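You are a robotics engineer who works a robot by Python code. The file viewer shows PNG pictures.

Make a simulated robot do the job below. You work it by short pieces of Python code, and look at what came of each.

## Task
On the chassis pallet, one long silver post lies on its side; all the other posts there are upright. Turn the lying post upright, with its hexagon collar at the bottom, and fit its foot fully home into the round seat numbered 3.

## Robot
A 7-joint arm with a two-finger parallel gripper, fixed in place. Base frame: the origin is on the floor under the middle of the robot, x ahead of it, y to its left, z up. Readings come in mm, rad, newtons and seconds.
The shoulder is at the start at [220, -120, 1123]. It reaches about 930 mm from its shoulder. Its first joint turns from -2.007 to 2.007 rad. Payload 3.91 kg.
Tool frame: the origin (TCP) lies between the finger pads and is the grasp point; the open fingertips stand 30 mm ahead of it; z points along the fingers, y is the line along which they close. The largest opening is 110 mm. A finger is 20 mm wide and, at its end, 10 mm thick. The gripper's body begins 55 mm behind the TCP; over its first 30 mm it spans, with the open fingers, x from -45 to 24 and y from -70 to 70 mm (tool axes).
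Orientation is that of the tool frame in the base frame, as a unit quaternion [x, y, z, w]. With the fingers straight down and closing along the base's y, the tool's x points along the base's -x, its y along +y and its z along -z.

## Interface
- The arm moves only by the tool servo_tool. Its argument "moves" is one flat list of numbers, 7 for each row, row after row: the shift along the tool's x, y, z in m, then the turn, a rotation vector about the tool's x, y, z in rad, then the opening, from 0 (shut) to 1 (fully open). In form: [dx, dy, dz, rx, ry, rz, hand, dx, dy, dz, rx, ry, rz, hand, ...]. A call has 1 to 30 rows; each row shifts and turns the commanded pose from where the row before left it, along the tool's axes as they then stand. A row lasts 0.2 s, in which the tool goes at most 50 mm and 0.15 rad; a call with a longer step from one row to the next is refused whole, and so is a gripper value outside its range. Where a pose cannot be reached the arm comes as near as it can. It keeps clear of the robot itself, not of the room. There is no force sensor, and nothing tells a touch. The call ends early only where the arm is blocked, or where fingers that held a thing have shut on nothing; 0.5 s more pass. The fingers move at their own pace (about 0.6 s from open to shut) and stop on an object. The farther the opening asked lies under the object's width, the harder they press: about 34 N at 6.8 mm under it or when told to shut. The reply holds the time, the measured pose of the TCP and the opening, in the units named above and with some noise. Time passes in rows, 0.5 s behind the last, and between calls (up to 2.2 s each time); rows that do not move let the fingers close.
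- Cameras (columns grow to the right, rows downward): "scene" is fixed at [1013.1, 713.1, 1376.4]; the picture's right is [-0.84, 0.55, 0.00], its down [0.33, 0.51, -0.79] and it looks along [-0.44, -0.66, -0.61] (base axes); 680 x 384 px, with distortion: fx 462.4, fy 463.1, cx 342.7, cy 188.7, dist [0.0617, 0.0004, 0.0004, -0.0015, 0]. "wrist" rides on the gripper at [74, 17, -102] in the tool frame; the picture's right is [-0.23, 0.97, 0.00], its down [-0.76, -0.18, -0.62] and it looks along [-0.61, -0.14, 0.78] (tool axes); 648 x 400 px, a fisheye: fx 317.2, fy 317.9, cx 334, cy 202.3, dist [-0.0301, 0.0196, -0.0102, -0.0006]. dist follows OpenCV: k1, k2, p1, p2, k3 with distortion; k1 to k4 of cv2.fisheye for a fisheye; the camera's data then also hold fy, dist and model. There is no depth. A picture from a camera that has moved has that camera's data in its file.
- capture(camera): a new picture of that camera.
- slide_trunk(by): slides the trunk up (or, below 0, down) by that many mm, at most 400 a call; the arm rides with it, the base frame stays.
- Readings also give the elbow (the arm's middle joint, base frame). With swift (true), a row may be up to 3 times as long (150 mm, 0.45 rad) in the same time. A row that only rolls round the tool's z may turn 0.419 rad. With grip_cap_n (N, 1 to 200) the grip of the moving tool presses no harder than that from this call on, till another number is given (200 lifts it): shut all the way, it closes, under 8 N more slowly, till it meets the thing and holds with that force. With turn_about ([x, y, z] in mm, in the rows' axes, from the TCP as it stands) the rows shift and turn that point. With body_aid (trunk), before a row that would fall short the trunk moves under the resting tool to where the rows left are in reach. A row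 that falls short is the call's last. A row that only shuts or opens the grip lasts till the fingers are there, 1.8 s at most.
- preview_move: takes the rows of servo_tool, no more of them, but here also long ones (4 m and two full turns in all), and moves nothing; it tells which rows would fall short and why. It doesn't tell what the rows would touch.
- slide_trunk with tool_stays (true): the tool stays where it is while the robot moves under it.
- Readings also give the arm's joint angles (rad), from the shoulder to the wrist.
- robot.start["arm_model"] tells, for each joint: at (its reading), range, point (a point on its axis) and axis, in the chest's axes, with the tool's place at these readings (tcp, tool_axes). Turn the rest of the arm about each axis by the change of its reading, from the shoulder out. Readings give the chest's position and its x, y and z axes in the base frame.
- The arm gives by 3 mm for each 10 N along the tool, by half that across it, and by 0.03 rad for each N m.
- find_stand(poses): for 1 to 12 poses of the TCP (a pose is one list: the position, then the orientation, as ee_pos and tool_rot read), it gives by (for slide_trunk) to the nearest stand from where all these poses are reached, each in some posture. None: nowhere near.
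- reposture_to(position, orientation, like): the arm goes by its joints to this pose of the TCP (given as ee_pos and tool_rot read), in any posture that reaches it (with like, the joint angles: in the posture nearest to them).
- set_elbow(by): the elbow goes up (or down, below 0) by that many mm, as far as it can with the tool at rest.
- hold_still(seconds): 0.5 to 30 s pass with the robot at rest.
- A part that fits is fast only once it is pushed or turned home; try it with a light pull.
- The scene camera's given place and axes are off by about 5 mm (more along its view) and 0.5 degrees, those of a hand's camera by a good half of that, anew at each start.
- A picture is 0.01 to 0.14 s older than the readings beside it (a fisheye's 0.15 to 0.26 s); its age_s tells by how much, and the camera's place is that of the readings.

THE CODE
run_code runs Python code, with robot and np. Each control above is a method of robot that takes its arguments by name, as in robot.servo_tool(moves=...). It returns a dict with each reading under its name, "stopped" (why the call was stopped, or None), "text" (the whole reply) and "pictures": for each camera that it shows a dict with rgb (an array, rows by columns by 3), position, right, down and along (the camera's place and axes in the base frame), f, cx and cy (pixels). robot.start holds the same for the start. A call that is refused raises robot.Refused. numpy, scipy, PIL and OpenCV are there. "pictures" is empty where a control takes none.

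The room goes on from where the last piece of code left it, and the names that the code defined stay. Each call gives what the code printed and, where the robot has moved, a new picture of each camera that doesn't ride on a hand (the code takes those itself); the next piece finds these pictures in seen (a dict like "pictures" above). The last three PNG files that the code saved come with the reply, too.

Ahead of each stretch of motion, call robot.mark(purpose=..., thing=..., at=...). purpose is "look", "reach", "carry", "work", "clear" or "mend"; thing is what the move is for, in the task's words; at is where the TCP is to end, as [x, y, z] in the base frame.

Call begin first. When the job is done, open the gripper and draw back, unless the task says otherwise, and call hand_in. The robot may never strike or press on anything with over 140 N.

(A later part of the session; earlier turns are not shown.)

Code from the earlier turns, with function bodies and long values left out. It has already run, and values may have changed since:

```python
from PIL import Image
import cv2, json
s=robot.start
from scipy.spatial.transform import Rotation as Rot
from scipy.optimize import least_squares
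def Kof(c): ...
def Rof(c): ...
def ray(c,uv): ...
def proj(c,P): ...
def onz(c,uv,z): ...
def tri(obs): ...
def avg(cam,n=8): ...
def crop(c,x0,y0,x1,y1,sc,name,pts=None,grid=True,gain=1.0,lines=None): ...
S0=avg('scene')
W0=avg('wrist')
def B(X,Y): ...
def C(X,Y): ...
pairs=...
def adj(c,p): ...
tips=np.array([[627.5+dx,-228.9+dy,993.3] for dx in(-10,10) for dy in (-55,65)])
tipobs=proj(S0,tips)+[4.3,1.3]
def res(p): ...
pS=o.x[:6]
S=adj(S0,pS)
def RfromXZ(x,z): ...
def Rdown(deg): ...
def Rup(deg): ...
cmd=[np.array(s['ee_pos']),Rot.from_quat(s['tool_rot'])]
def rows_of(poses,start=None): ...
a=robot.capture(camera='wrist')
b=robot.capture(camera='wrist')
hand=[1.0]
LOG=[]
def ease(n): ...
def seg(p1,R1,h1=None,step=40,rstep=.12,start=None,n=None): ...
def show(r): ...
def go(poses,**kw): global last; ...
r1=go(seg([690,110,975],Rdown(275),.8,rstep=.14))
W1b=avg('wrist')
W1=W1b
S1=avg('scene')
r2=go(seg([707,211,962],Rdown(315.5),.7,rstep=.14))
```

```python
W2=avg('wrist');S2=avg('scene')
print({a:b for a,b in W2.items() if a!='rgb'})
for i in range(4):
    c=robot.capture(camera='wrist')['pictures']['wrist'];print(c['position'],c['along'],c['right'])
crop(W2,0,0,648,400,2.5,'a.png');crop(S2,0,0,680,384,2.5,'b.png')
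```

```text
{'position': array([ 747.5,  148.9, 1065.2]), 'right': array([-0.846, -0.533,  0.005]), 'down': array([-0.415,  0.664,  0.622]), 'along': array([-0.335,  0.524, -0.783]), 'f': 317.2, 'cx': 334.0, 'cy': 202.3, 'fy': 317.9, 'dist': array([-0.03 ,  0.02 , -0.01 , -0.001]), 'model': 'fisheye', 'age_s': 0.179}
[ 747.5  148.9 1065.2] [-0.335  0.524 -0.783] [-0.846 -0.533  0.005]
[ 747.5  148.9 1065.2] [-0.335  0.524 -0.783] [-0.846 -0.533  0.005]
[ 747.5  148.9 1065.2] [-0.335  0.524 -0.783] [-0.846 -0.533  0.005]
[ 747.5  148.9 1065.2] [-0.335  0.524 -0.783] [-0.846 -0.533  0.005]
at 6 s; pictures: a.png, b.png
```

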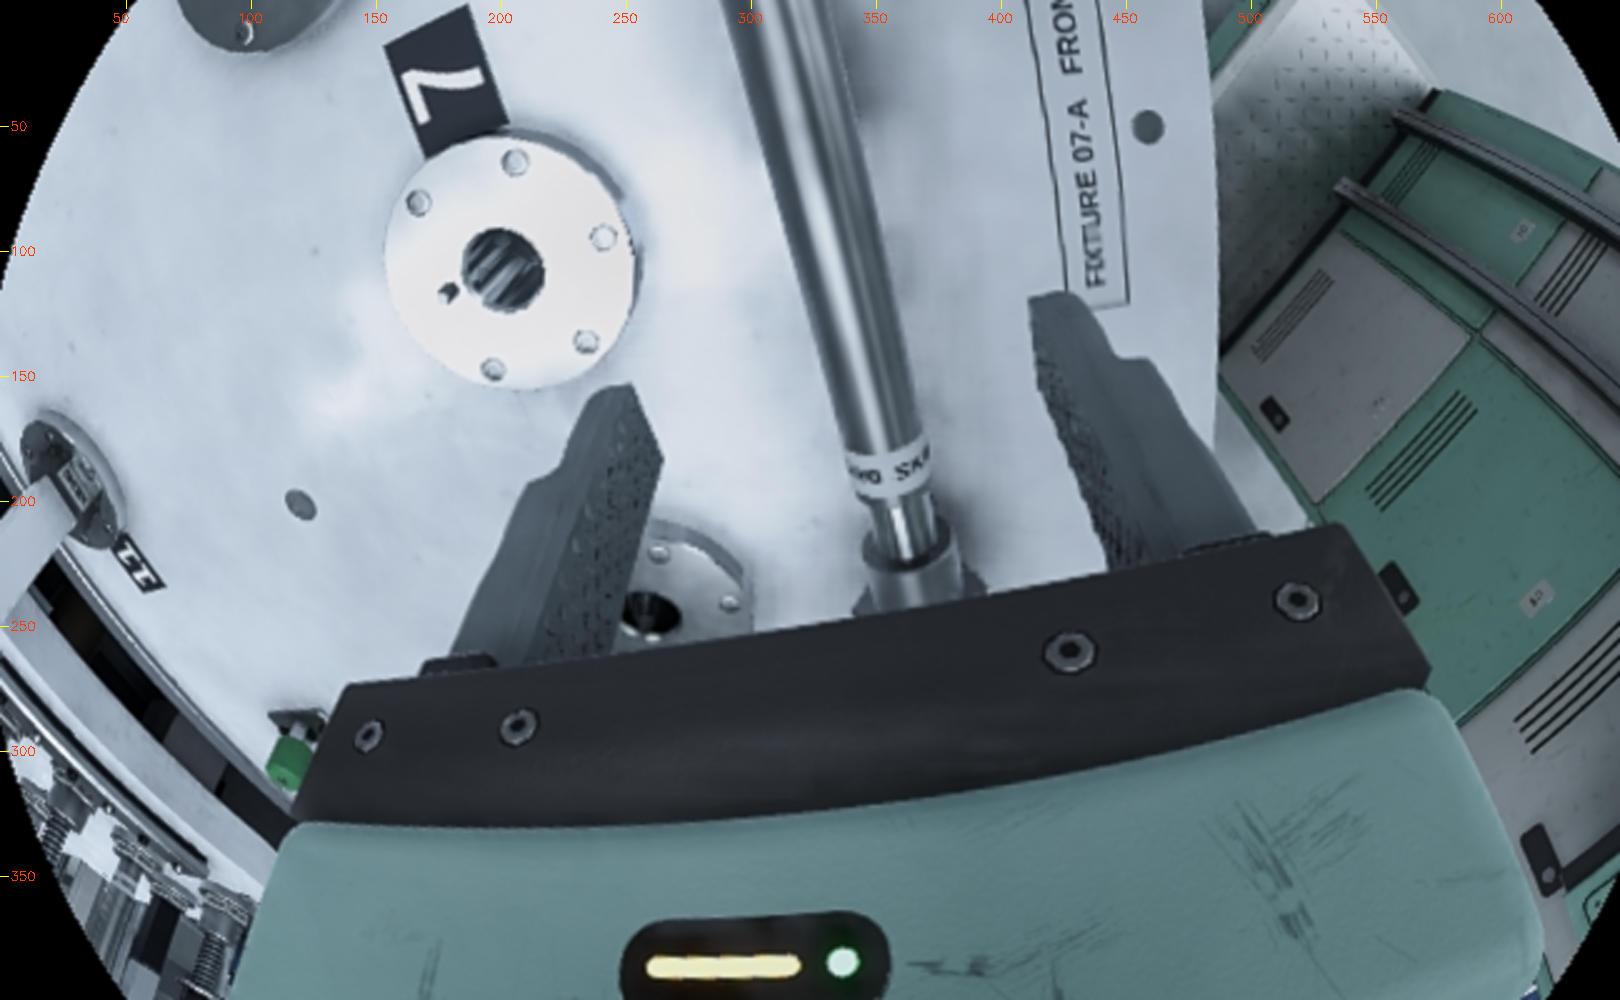

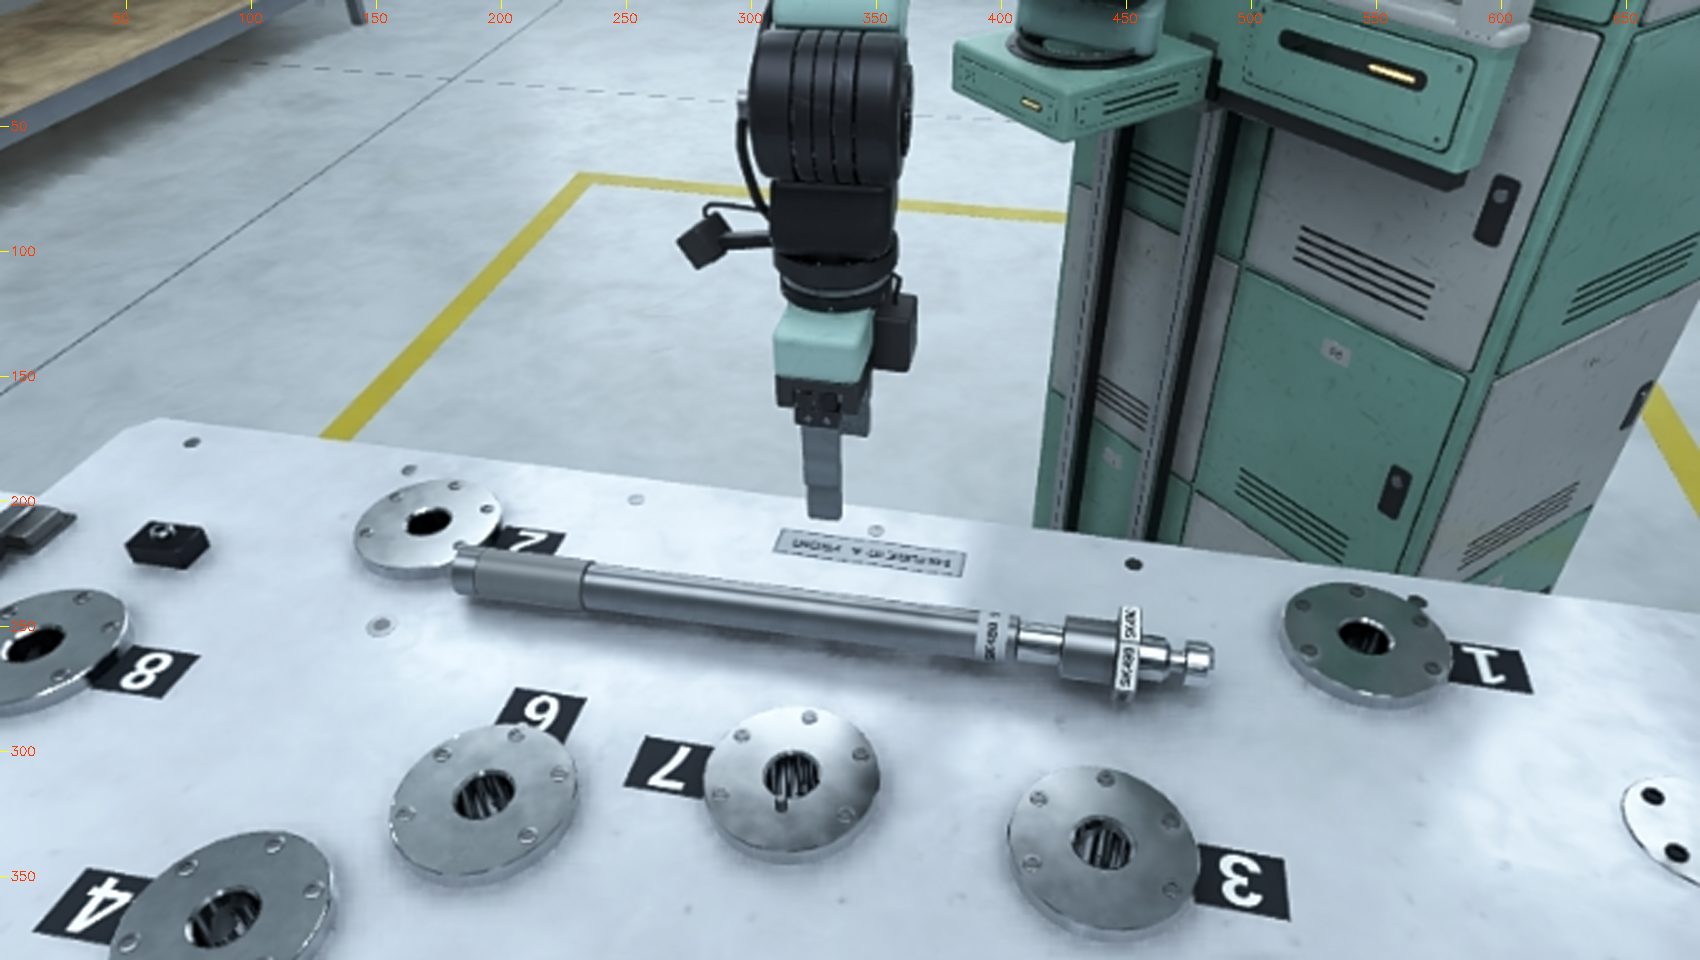

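```python
print('seat11',onz(W2,(29,192),789),'green',onz(W2,(120,288),785))
crop(W2,140,0,280,165,7,'a.png');crop(W2,230,170,410,270,8,'b.png');crop(W2,400,10,500,140,7,'c.png')
```

```text
seat11 [1067.188  581.791  789.   ] green [861.774 727.449 785.   ]
at 6 s; pictures: a.png, b.png, c.png
```

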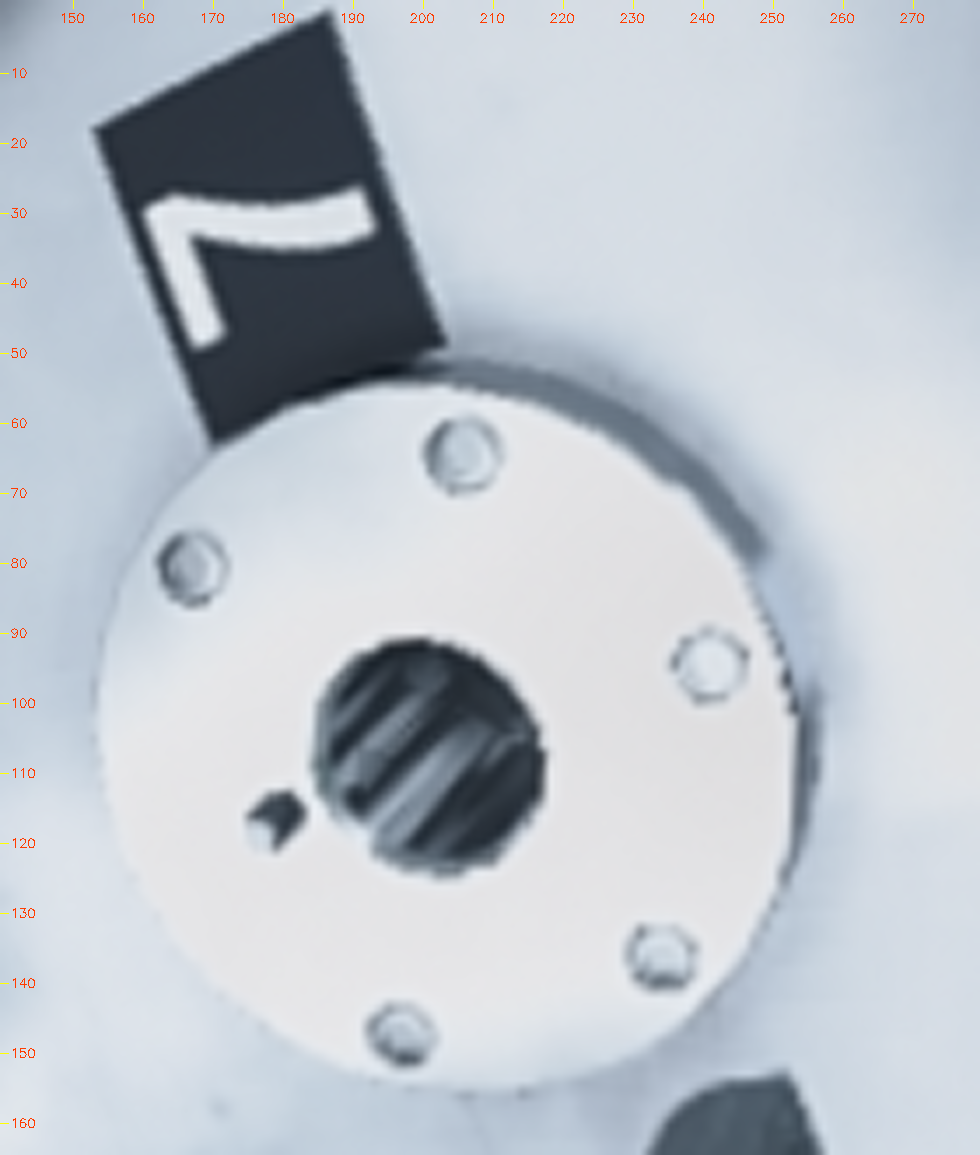

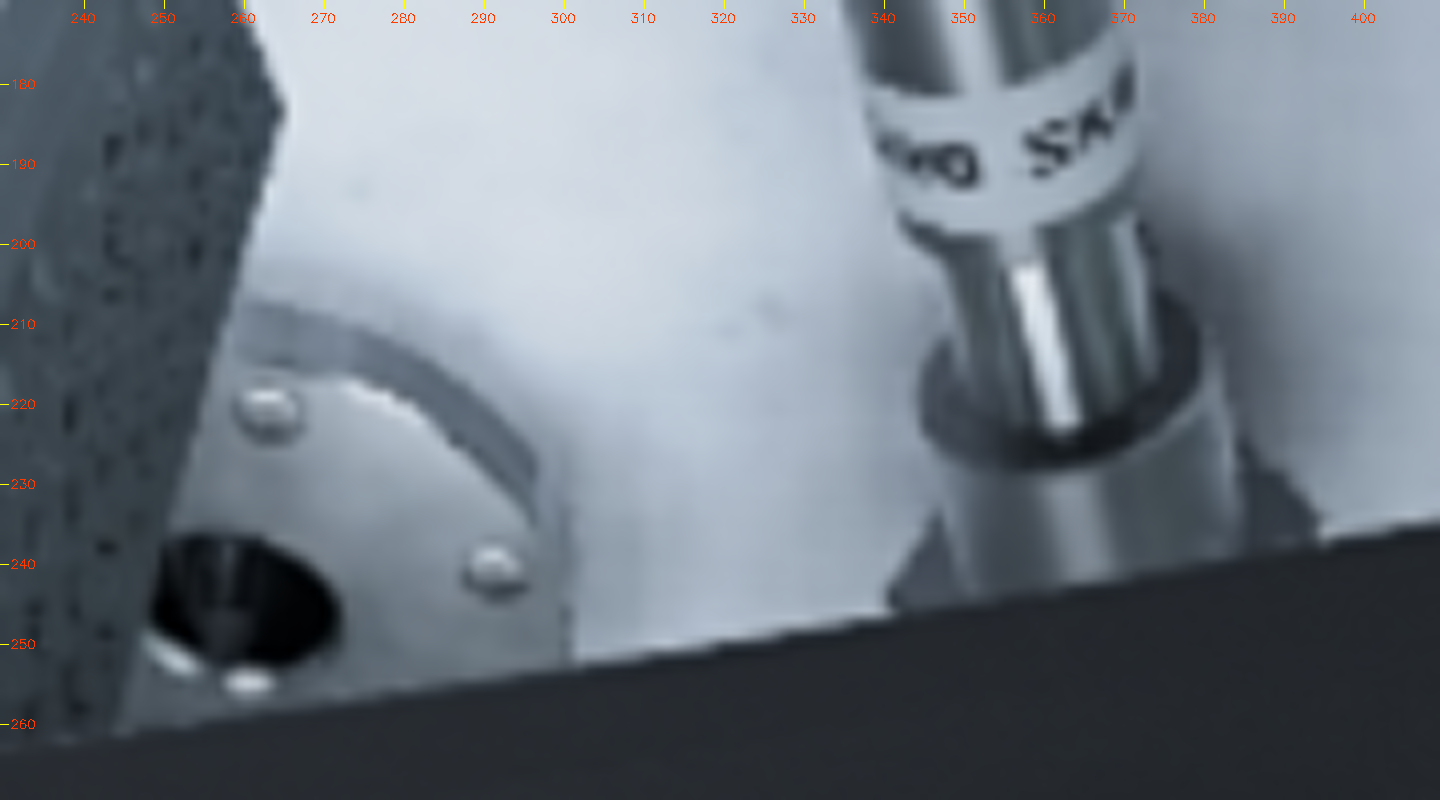

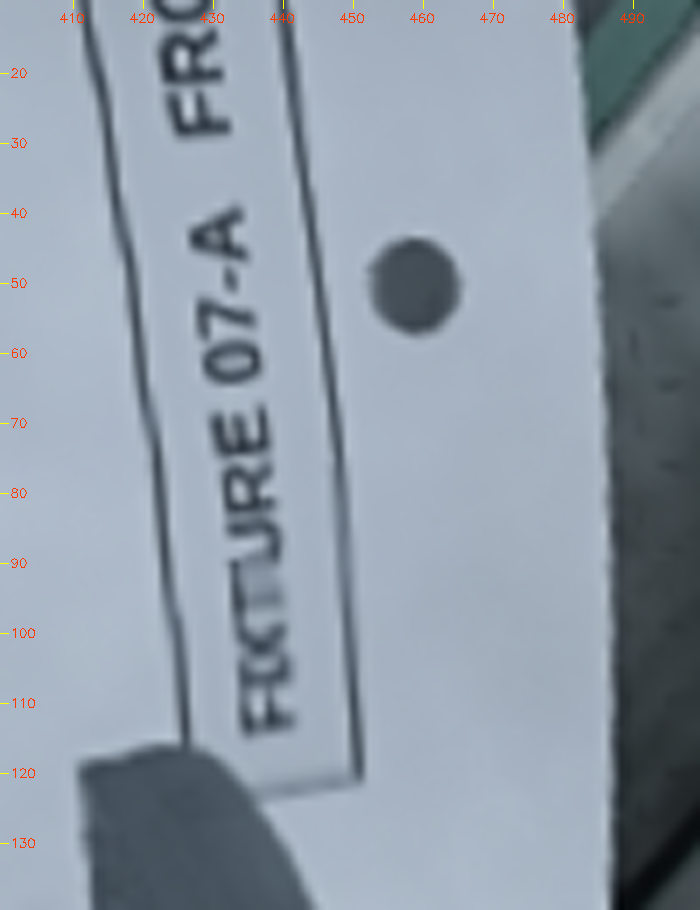

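```python
crop(W1,25,115,195,240,8,'a.png');crop(W1,230,20,540,265,5,'b.png');crop(S2,240,190,470,350,7,'c.png')
```

```text
at 6 s; pictures: a.png, b.png, c.png
```

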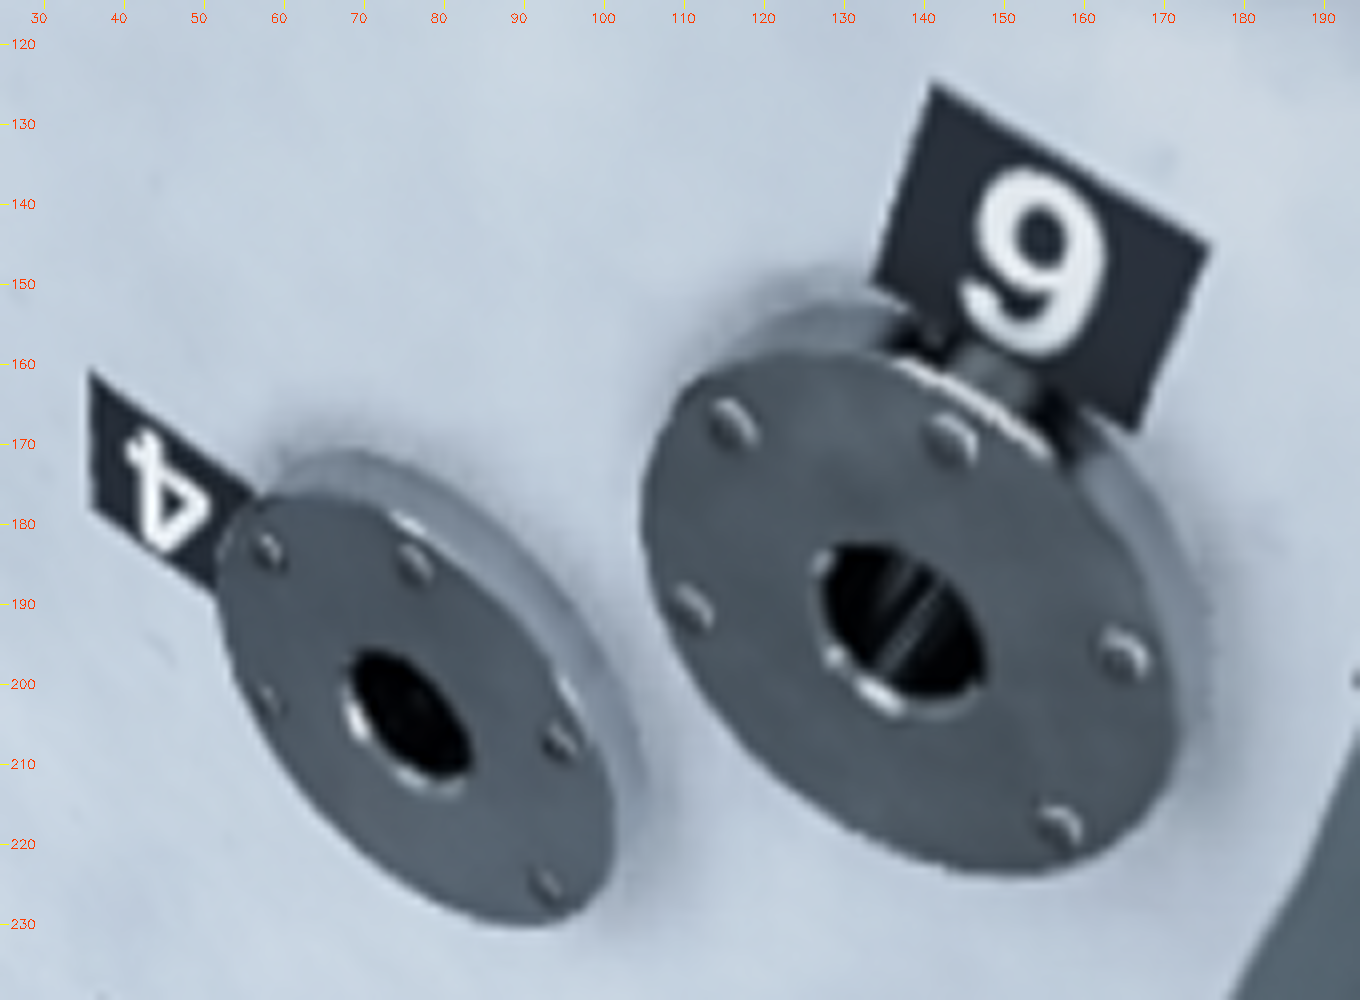

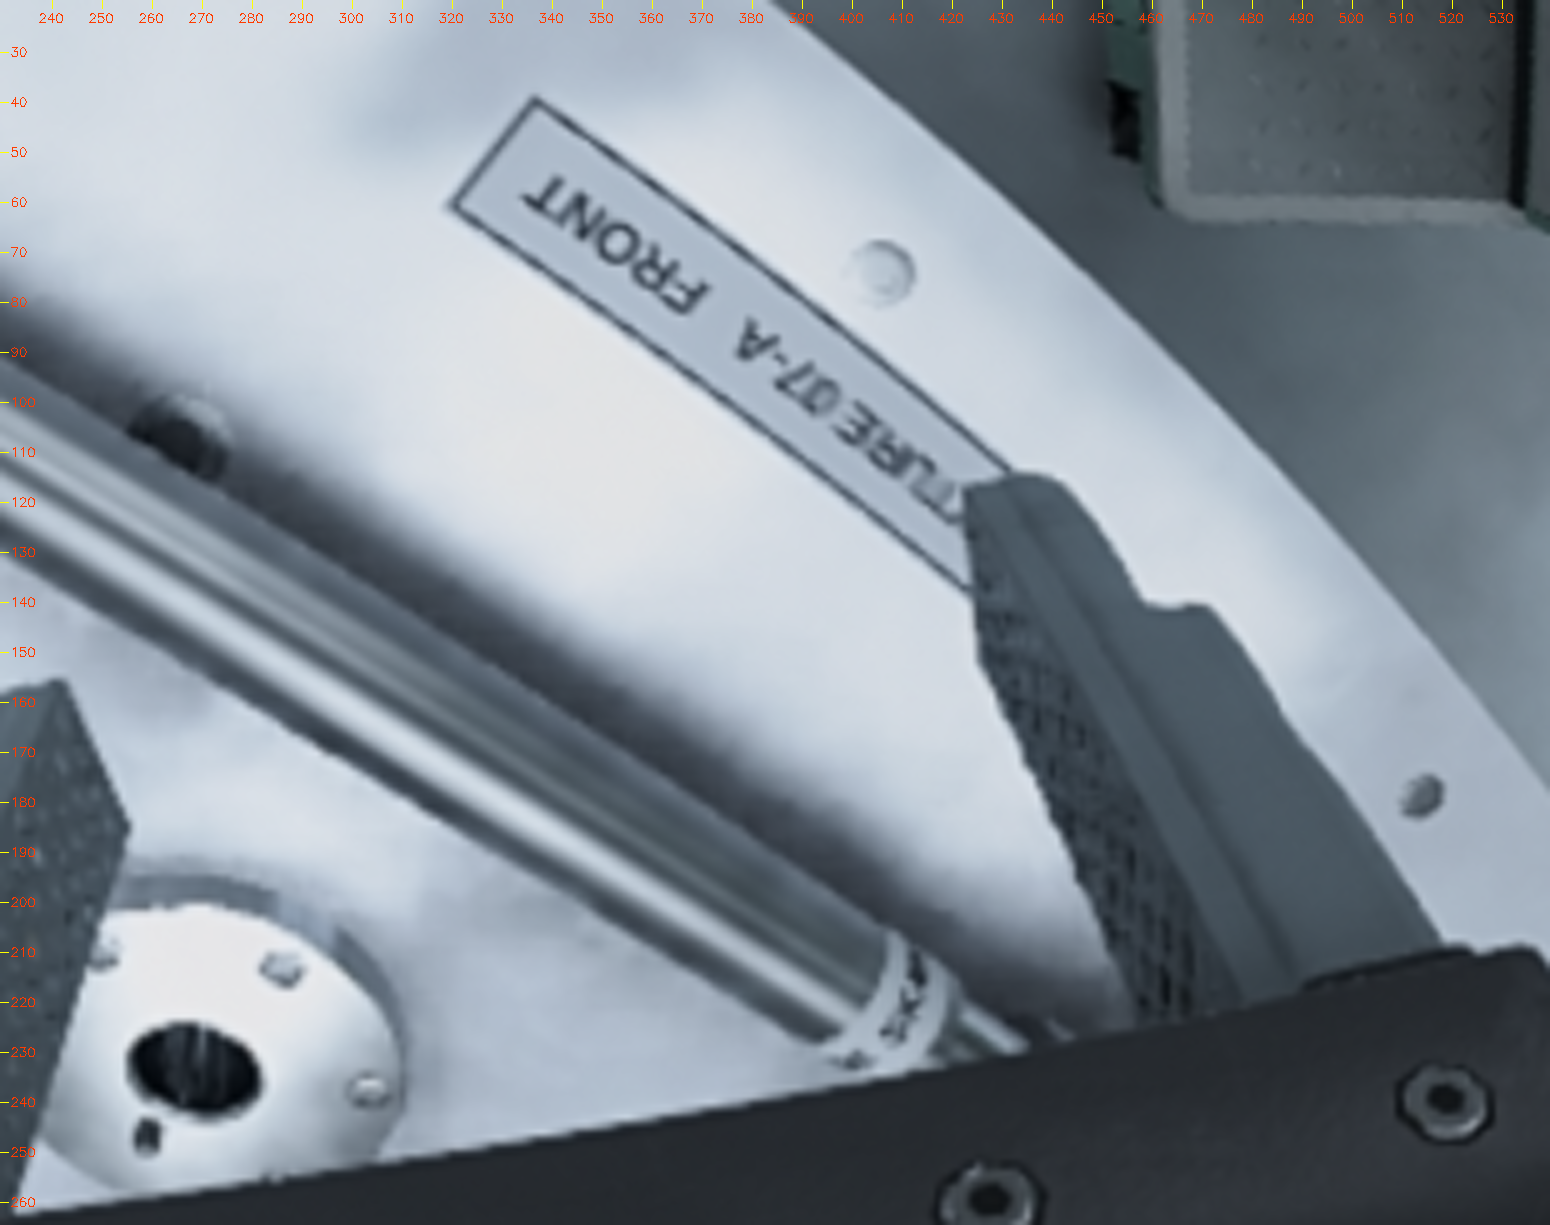

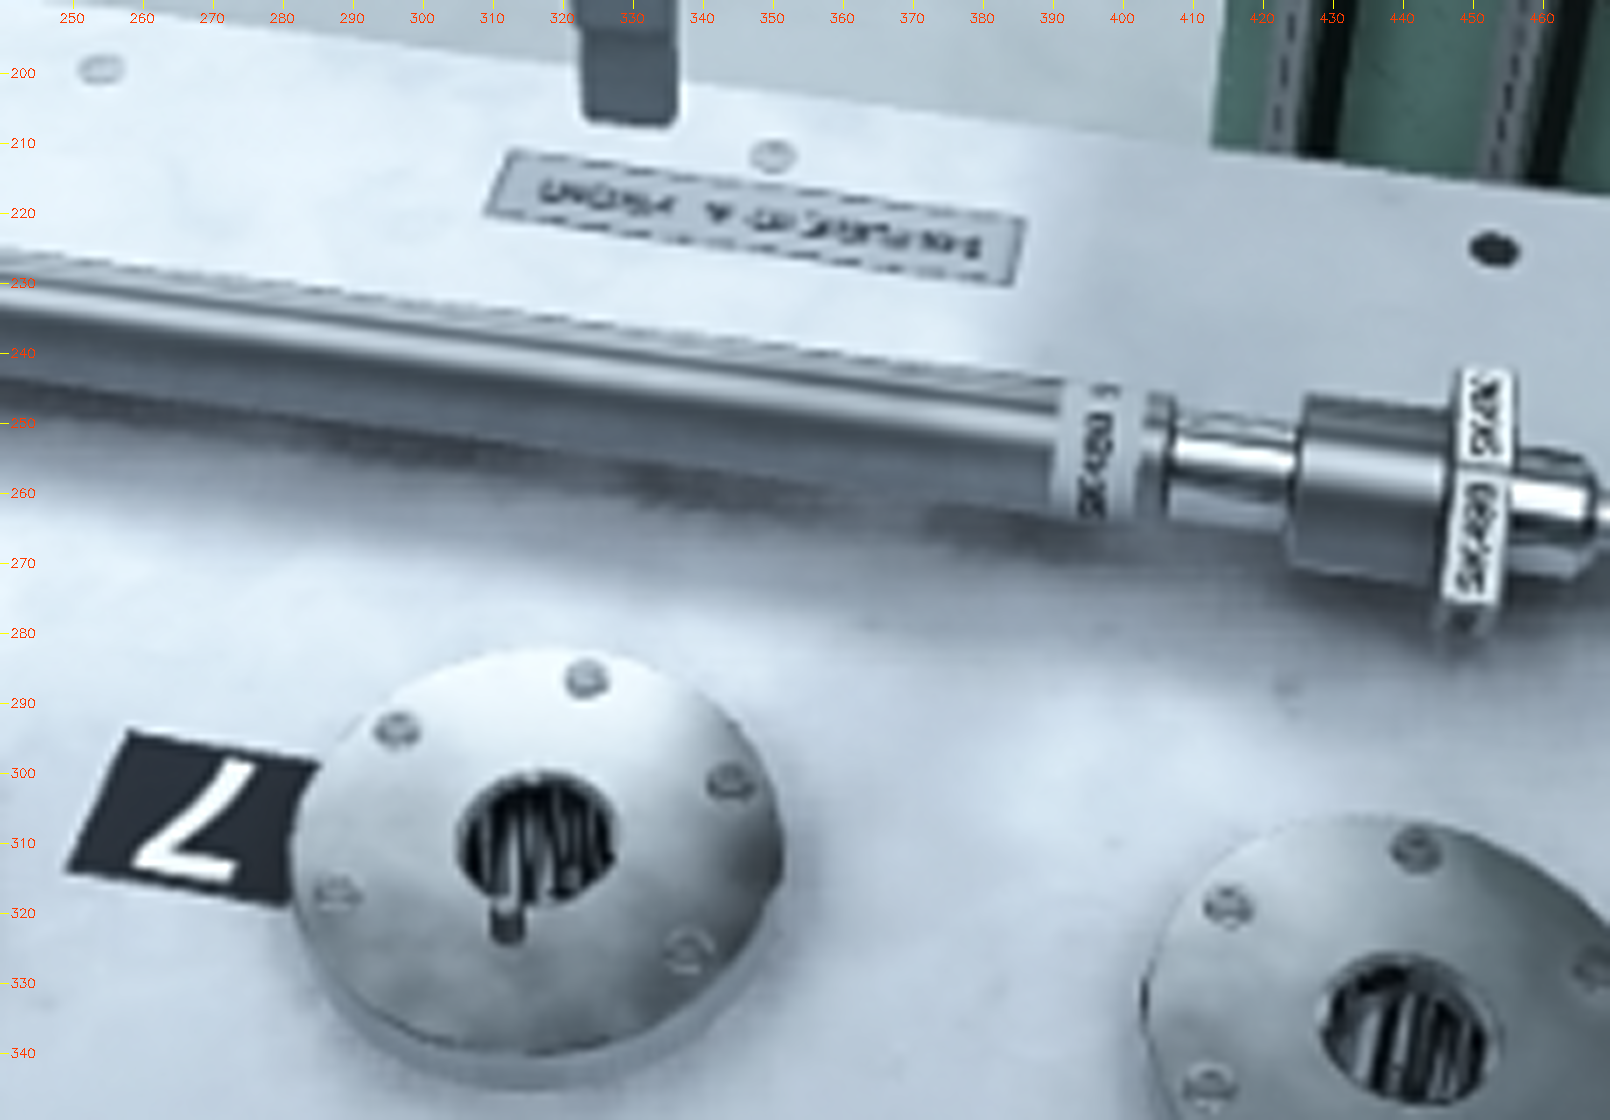

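```python
def U(x0,y0,sc): return lambda X,Y:(x0+(X+.5)/sc-.5,y0+(Y+.5)/sc-.5)
a2=U(140,0,7);b2=U(230,170,8);c2=U(400,10,7);a1=U(25,115,8);b1=U(230,20,5);cs=U(240,190,7);s3=U(390,295,10)
OBS={k:{'S':a,'W0':b} for k,(a,b) in pairs.items() if k!='seat6'}
OBS['screwB'].update(W1=b1(882,273),W2=c2(415,286))
OBS['lab1'].update(W1=b1(535,98));OBS['lab2'].update(W1=b1(449,206))
OBS['lab3']=dict(S=cs(1026,219),W2=c2(361,781))
OBS['screwC']=dict(S=cs(1494,249),W1=b1(1422,797))
OBS['6a'].update(W1=a1(932,79));OBS['6b'].update(W1=a1(1213,246))
OBS['7a'].update(W2=a2(331,6));OBS['7b'].update(W2=a2(92,129))
OBS['7c']=dict(S=cs(321,764),W2=a2(448,346))
OBS['f7a']=dict(S=cs(336,893),W2=a2(193,568))
OBS['f7b']=dict(S=cs(397,730),W2=a2(463,455))
OBS['f7c']=dict(S=cs(586,679),W2=a2(710,665),W1=b1(281,968))
OBS['f7d']=dict(S=cs(730,783),W2=a2(661,956),W1=b1(368,1090))
OBS['f7e']=dict(S=cs(688,953),W2=a2(402,1034))
OBS['f3b']=dict(S=s3(255,245),W2=b2(269,412))
OBS['f3c']=dict(S=s3(523,165),W2=b2(494,572))
OBS['f6a']=dict(S=B(192,874),W1=a1(688,610));OBS['f6b']=dict(S=B(280,731),W1=a1(730,425));OBS['f6c']=dict(S=B(459,685),W1=a1(949,441))
OBS['f6d']=dict(S=B(561,778),W1=a1(1123,655));OBS['f6e']=dict(S=B(486,925),W1=a1(1056,826))
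RAW={'W0':W0,'W1':W1,'W2':W2}
def tp(r,p): return np.array(r['ee_pos'])+Rot.from_quat(r['tool_rot']).apply(p)
GR=[(tips[i],tipobs[i],1.0) for i in range(4)]+[(tp(r2,[0,-48.6,30]),cs(630,125),.7)]
def bundle():
    names=list(OBS); ws=list(RAW)
    def cams(p):
        c={'S':adj(S0,p[:6])}
        for i,k in enumerate(ws): c[k]=adj(adj(RAW[k],p[6:12]),p[14+6*i:20+6*i])
        return c
    n0=14+6*len(ws)
    def res(p,verbose=False):
        c=cams(p);r=[]
        for i,k in enumerate(names):
            P=np.r_[p[n0+2*i:n0+2*i+2],p[13] if k[0]=='f' else p[12]]
            for cn,uv in OBS[k].items():
                e=proj(c[cn],P)-uv;r+=list(e/.35)
                if verbose and np.abs(e).max()>.5: print(k,cn,e)
        for P,uv,sg in GR:
            e=proj(c['S'],P)-uv;r+=list(e/sg)
            if verbose: print('grip',e)
        r+=list(p[:3]/.006)+list(p[3:6]/[3,3,6])+list(p[6:9]/.0035)+list(p[9:12]/[1.7,1.7,3])
        for i in range(len(ws)): r+=list(p[14+6*i:17+6*i]/.001)+list(p[17+6*i:20+6*i]/.4)
        return r
    x0=np.r_[pS,np.zeros(6),778,790,np.zeros(6*len(ws)),np.concatenate([onz(S,OBS[k]['S'],780)[:2] for k in names])]
    o=least_squares(res,x0,x_scale='jac');res(o.x,True)
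    sd=np.sqrt(np.diag(np.linalg.inv(o.jac.T@o.jac)))
    print('cost',o.cost,len(o.fun)-len(x0));print(np.round(o.x[:14],4).tolist(),'\n',sd[:14],'\n',o.x[14:n0].reshape(-1,6))
    return cams(o.x),o.x,{k:o.x[n0+2*i:n0+2*i+2] for i,k in enumerate(names)},sd
CAM,X,PT,sd=bundle()
pS=X[:6];pW=X[6:12];Z0=X[12];ZF=X[13];S=CAM['S']
sc3=onz(S,[s3(228,508),s3(255,245),s3(523,165),s3(783,335),s3(787,612)],ZF)
print(sc3,(sc3[0]+sc3[3])/2,(sc3[1]+sc3[4])/2,(sc3[0]+sc3[2]+sc3[4])/3,PT['f3b'],PT['f3c'],sd[-14:])
```

```text
7c S [1.811 0.143]
7c W2 [-0.668 -0.922]
grip [-0.127  0.247]
grip [-0.123  0.148]
grip [-0.082  0.318]
grip [-0.084  0.221]
grip [-0.631 -0.877]
cost 37.3625781928699 74
[-0.0009, -0.0095, 0.0044, -0.5244, -3.0072, 0.3023, 0.001, -0.0008, 0.0029, 0.052, 1.0903, -0.5243, 779.2437, 791.8742] 
 [0.002 0.002 0.002 1.78  1.702 2.971 0.002 0.002 0.002 0.739 0.983 0.846 1.041 1.026] 
 [[ 0.    -0.     0.001  0.011  0.025 -0.028]
 [ 0.     0.    -0.001 -0.288 -0.122  0.318]
 [-0.     0.     0.001  0.28   0.157 -0.3  ]]
[[718.26  433.039 791.874]
 [685.783 400.733 791.874]
 [641.829 411.927 791.874]
 [630.761 455.397 791.874]
 [663.336 488.129 791.874]] [674.51  444.218 791.874] [674.559 444.431 791.874] [674.475 444.365 791.874] [685.835 400.652] [642.133 412.129] [0.945 1.31  0.955 1.352 1.489 1.156 1.374 1.08  1.25  1.022 1.245 1.06  1.357 1.145]
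at 6 s; pictures: none, as the robot has not moved
```

```python
del OBS['7c']
CAM,X,PT,sd=bundle()
pS=X[:6];pW=X[6:12];Z0=X[12];ZF=X[13];S=CAM['S']
sc3=onz(S,[s3(228,508),s3(255,245),s3(523,165),s3(783,335),s3(787,612)],ZF)
SEAT=((sc3[0]+sc3[3])/2+(sc3[1]+sc3[4])/2+(sc3[0]+sc3[2]+sc3[4])/3)/3;print('SEAT',SEAT)
from scipy.ndimage import map_coordinates, gaussian_filter1d
def sil(c,P,a,r,side):
    v=c['position']-P;v=v-a*(v@a);D=np.linalg.norm(v);v/=D;n=np.cross(a,v)
    return P+r*(v*r/D+side*n*np.sqrt(1-(r/D)**2))
def edges(c,P0,a,r,ss,sides=(-1,1),w=3,minc=8):
    g=c['rgb'].mean(2);out=[]
    for t in ss:
        for sd_ in sides:
            P=P0+a*t;u=proj(c,sil(c,P,a,r,sd_));u2=proj(c,sil(c,P+a,a,r,sd_));d=(u2-u)/np.linalg.norm(u2-u);n=np.array([-d[1],d[0]])
            if not(4<u[0]<g.shape[1]-4 and 4<u[1]<g.shape[0]-4): continue
            k=np.arange(-w-1,w+1.01,.1)
            pr=np.mean([map_coordinates(g,[u[1]+k*n[1]+j*d[1],u[0]+k*n[0]+j*d[0]],order=1) for j in(-1.5,-.5,.5,1.5)],0)
            gr=np.abs(gaussian_filter1d(pr,5,order=1,mode='nearest'))*10;i=10+np.argmax(gr[10:-10])
            if gr[i]>minc and 10<i<len(k)-11: out.append((u+k[i]*n,sd_,t))
    return out
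def edist(c,uv,P0,a):
    d=ray(c,np.array(uv));n=np.cross(d,a);n/=np.linalg.norm(n,axis=1)[:,None]
    return np.abs(n@(P0-c['position']))
def axis_of(p):
    az,el=p[2],p[3];a=np.array([np.cos(az)*np.cos(el),np.sin(az)*np.cos(el),np.sin(el)])
    return np.array([708+p[0]*.70,211+p[0]*.713,p[1]]),a
p=np.array([0,801,np.radians(135.5),.02,17])
for it in range(3):
    P0,a=axis_of(p)
    E={'S':edges(CAM['S'],P0,a,p[4],np.arange(-175,95,6),w=2),'W1':edges(CAM['W1'],P0,a,p[4],np.arange(-175,95,6)),'W2':edges(CAM['W2'],P0,a,p[4],np.arange(-55,95,4))}
    def res(p):
        P0,a=axis_of(p);return np.concatenate([edist(CAM[k],[e[0] for e in E[k]],P0,a)-p[4] for k in E])
    o=least_squares(res,p,loss='soft_l1',f_scale=.3,x_scale='jac');p=o.x;print(p,np.degrees(p[2:4]),np.median(np.abs(o.fun)),[len(v) for v in E.values()])
P0,a=axis_of(p);RS=p[4];print(P0,a)
for k in E:
    for sd_ in(-1,1):
        L=[e[0] for e in E[k] if e[1]==sd_]
        if len(L)>1: print(k,sd_,len(L),np.median(edist(CAM[k],L,P0,a)))
# rectified side view from scene camera
def rect(c,P0,a,s0,s1,w,sc,name):
    v=c['position']-(P0+a*(s0+s1)/2);v-=a*(v@a);v/=np.linalg.norm(v);n=np.cross(a,v)
    ss=np.arange(s0,s1,1/sc);tt=np.arange(-w,w,1/sc)
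    G=P0+ss[None,:,None]*a+tt[:,None,None]*n
    uv=proj(c,G.reshape(-1,3)).reshape(len(tt),len(ss),2).astype(np.float32)
    im=np.clip(cv2.remap(c['rgb'].astype(np.float32),uv[...,0],uv[...,1],cv2.INTER_CUBIC),0,255).astype(np.uint8)
    for q in range(int(np.ceil(s0/10))*10,int(s1),10):
        x=int((q-s0)*sc);cv2.line(im,(x,0),(x,14),(255,255,0),1);cv2.putText(im,str(q),(x-14,28),0,.42,(255,60,0),1);cv2.circle(im,(x,int(w*sc)),2,(255,0,0),-1)
    for q in range(-int(w//10)*10,int(w),10):
        y=int((q+w)*sc);cv2.line(im,(0,y),(10,y),(255,255,0),1);cv2.putText(im,str(q),(12,y+4),0,.42,(255,60,0),1)
    Image.fromarray(im).save(name)
rect(S,P0,a,90,270,45,9,'a.png');rect(S,P0,a,-310,-170,30,9,'b.png');rect(CAM['W1'],P0,a,-310,-170,30,9,'c.png')
```

```text
grip [-0.079  0.176]
grip [-0.058  0.105]
grip [-0.033  0.248]
grip [-0.018  0.179]
grip [-0.506 -0.836]
cost 16.76876171488745 72
[-0.0015, -0.0091, 0.0042, -0.9455, -3.4884, 0.0099, 0.0009, -0.0009, 0.0028, 0.0554, 1.1132, -0.4002, 779.1833, 791.9028] 
 [0.002 0.002 0.002 1.782 1.718 2.972 0.002 0.002 0.002 0.739 0.983 0.847 1.043 1.028] 
 [[ 0.    -0.     0.001  0.031  0.038 -0.059]
 [ 0.    -0.    -0.001 -0.292 -0.126  0.205]
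 [-0.     0.     0.001  0.264  0.15  -0.154]]
SEAT [674.614 444.353 791.903]
[  2.256 802.981   2.357   0.019  16.446] [135.056   1.09 ] 0.13777118261594623 [86, 53, 38]
[  2.515 803.042   2.356   0.019  16.27 ] [134.971   1.1  ] 0.1546816728547391 [86, 90, 76]
[  2.515 803.044   2.356   0.019  16.27 ] [134.973   1.106] 0.17158880035180601 [86, 90, 76]
[709.76  212.793 803.044] [-0.707  0.707  0.019]
S -1 45 16.62369169427845
S 1 41 16.438242073956985
W1 -1 45 16.36699243614413
W1 1 45 16.175096382145114
W2 -1 38 15.589404129934671
W2 1 38 16.27044701623096
at 6 s; pictures: a.png, b.png, c.png
```

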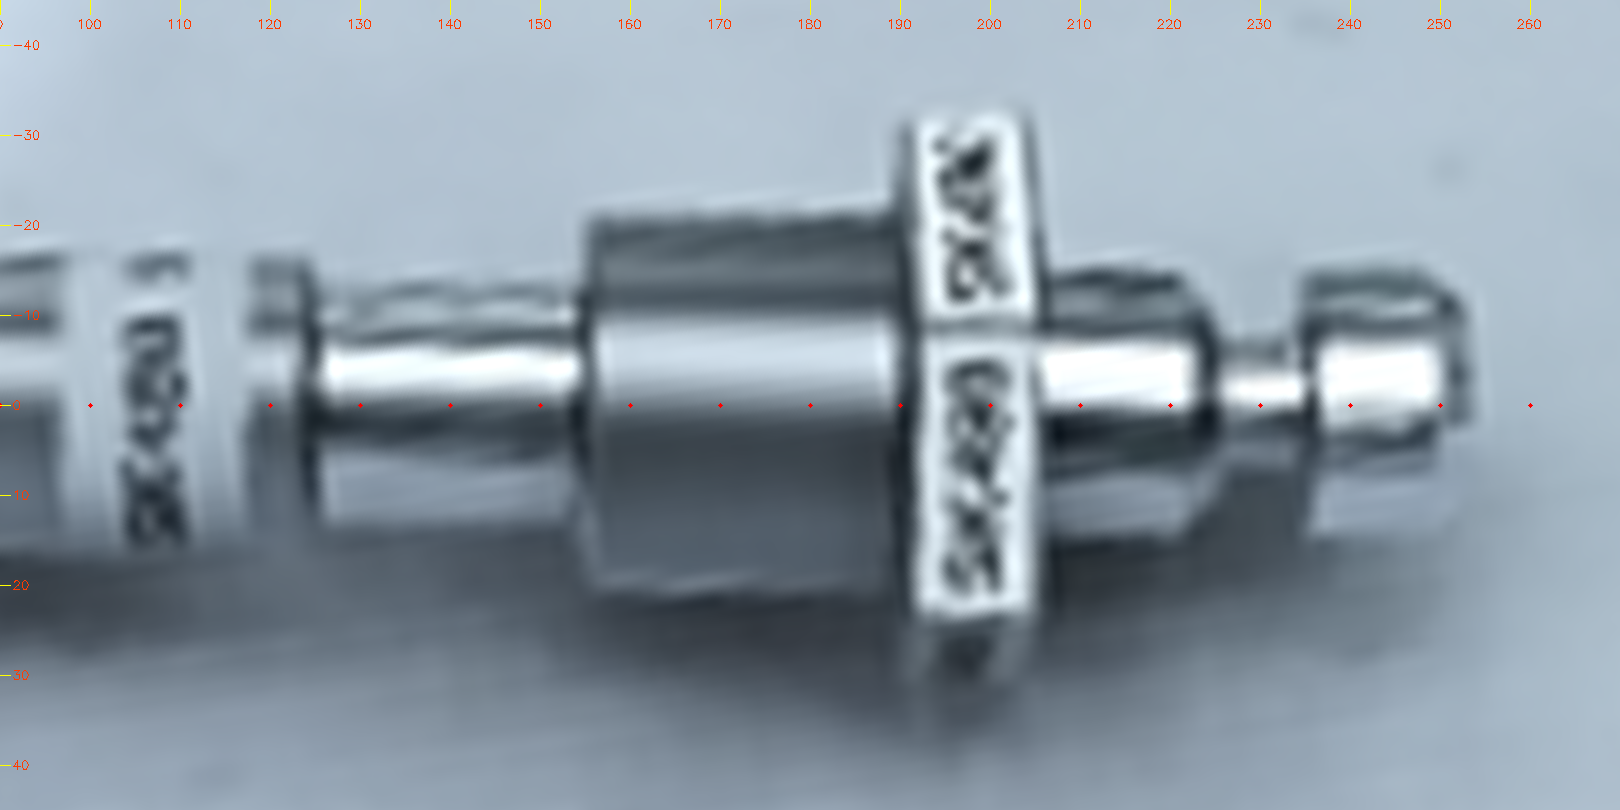

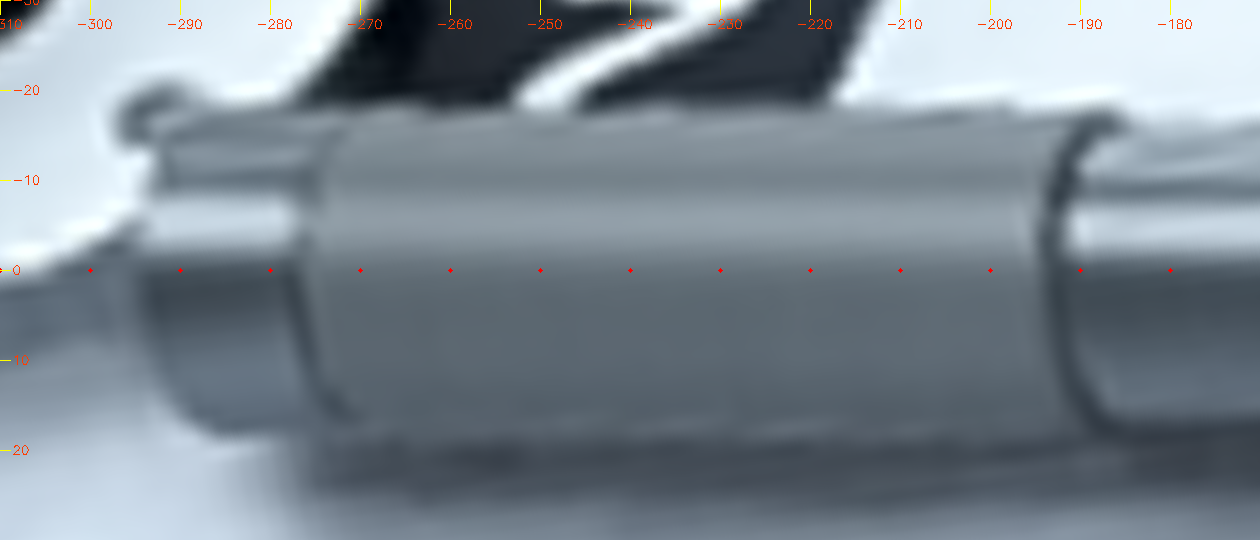

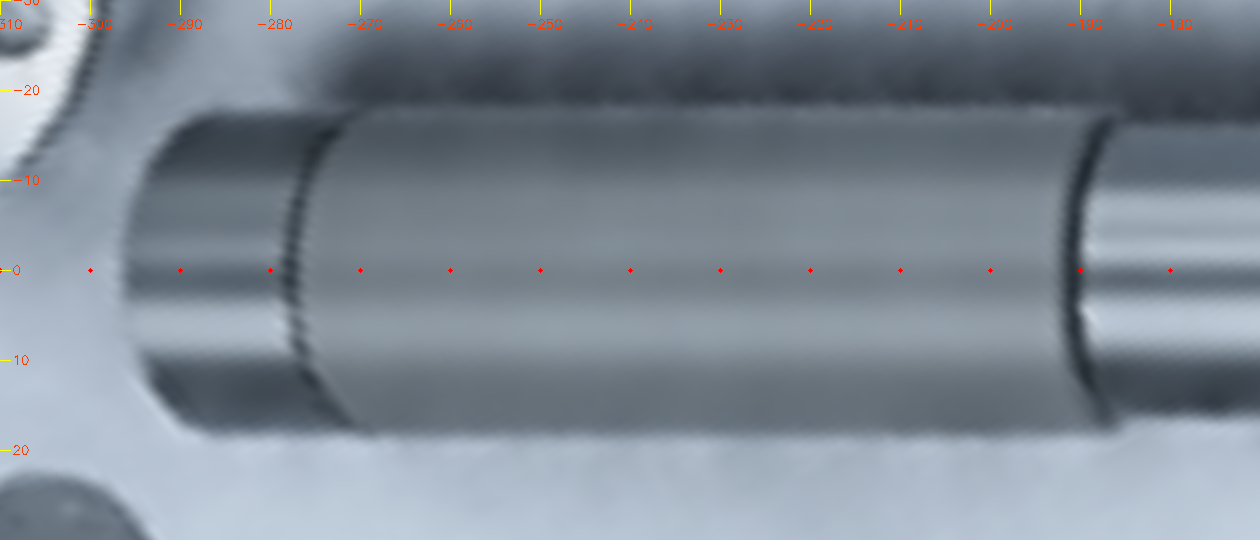

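```python
A0=a.copy();PA=P0.copy();SG=10.
Rg=RfromXZ(-A0,np.array([0,0,-1.])+A0*A0[2])
Pg=PA+A0*SG-Rg.apply([0,0,10.])
print(Pg,Rg.as_quat())
def rebase(r): cmd[0]=np.array(r['ee_pos'],float);cmd[1]=Rot.from_quat(r['tool_rot'])
cmd[0]=np.array(r2['ee_pos'],float);cmd[1]=cmd[1]*Rot.from_rotvec([-.003,-.0005,.002])
robot.mark(purpose='reach',thing='lying silver post',at=Pg.round(1).tolist())
r3=go(seg(Pg,Rg,.55,step=32))
W3=avg('wrist');S3=avg('scene')
crop(W3,0,0,648,400,2.5,'a.png');crop(S3,250,150,450,290,7,'b.png')
```

```text
[702.83  219.73  813.235] [ 0.924 -0.383 -0.009 -0.004]
t 8.2 stopped None pos [705.6, 218.0, 812.5] q [0.925, -0.381, -0.007, -0.004] w 61.0 
  j [-0.401, 1.122, 0.333, 1.403, -0.454, 0.693, -1.45] chest [221.6, 1.6, 1121.1] elbow [544.8, 33.4, 1253.6]
  meas-cmd [ 2.77  -1.73  -0.735] rot(tool) [0.002, 0.0033, -0.0045]
at 8 s; pictures: scene, a.png, b.png
```

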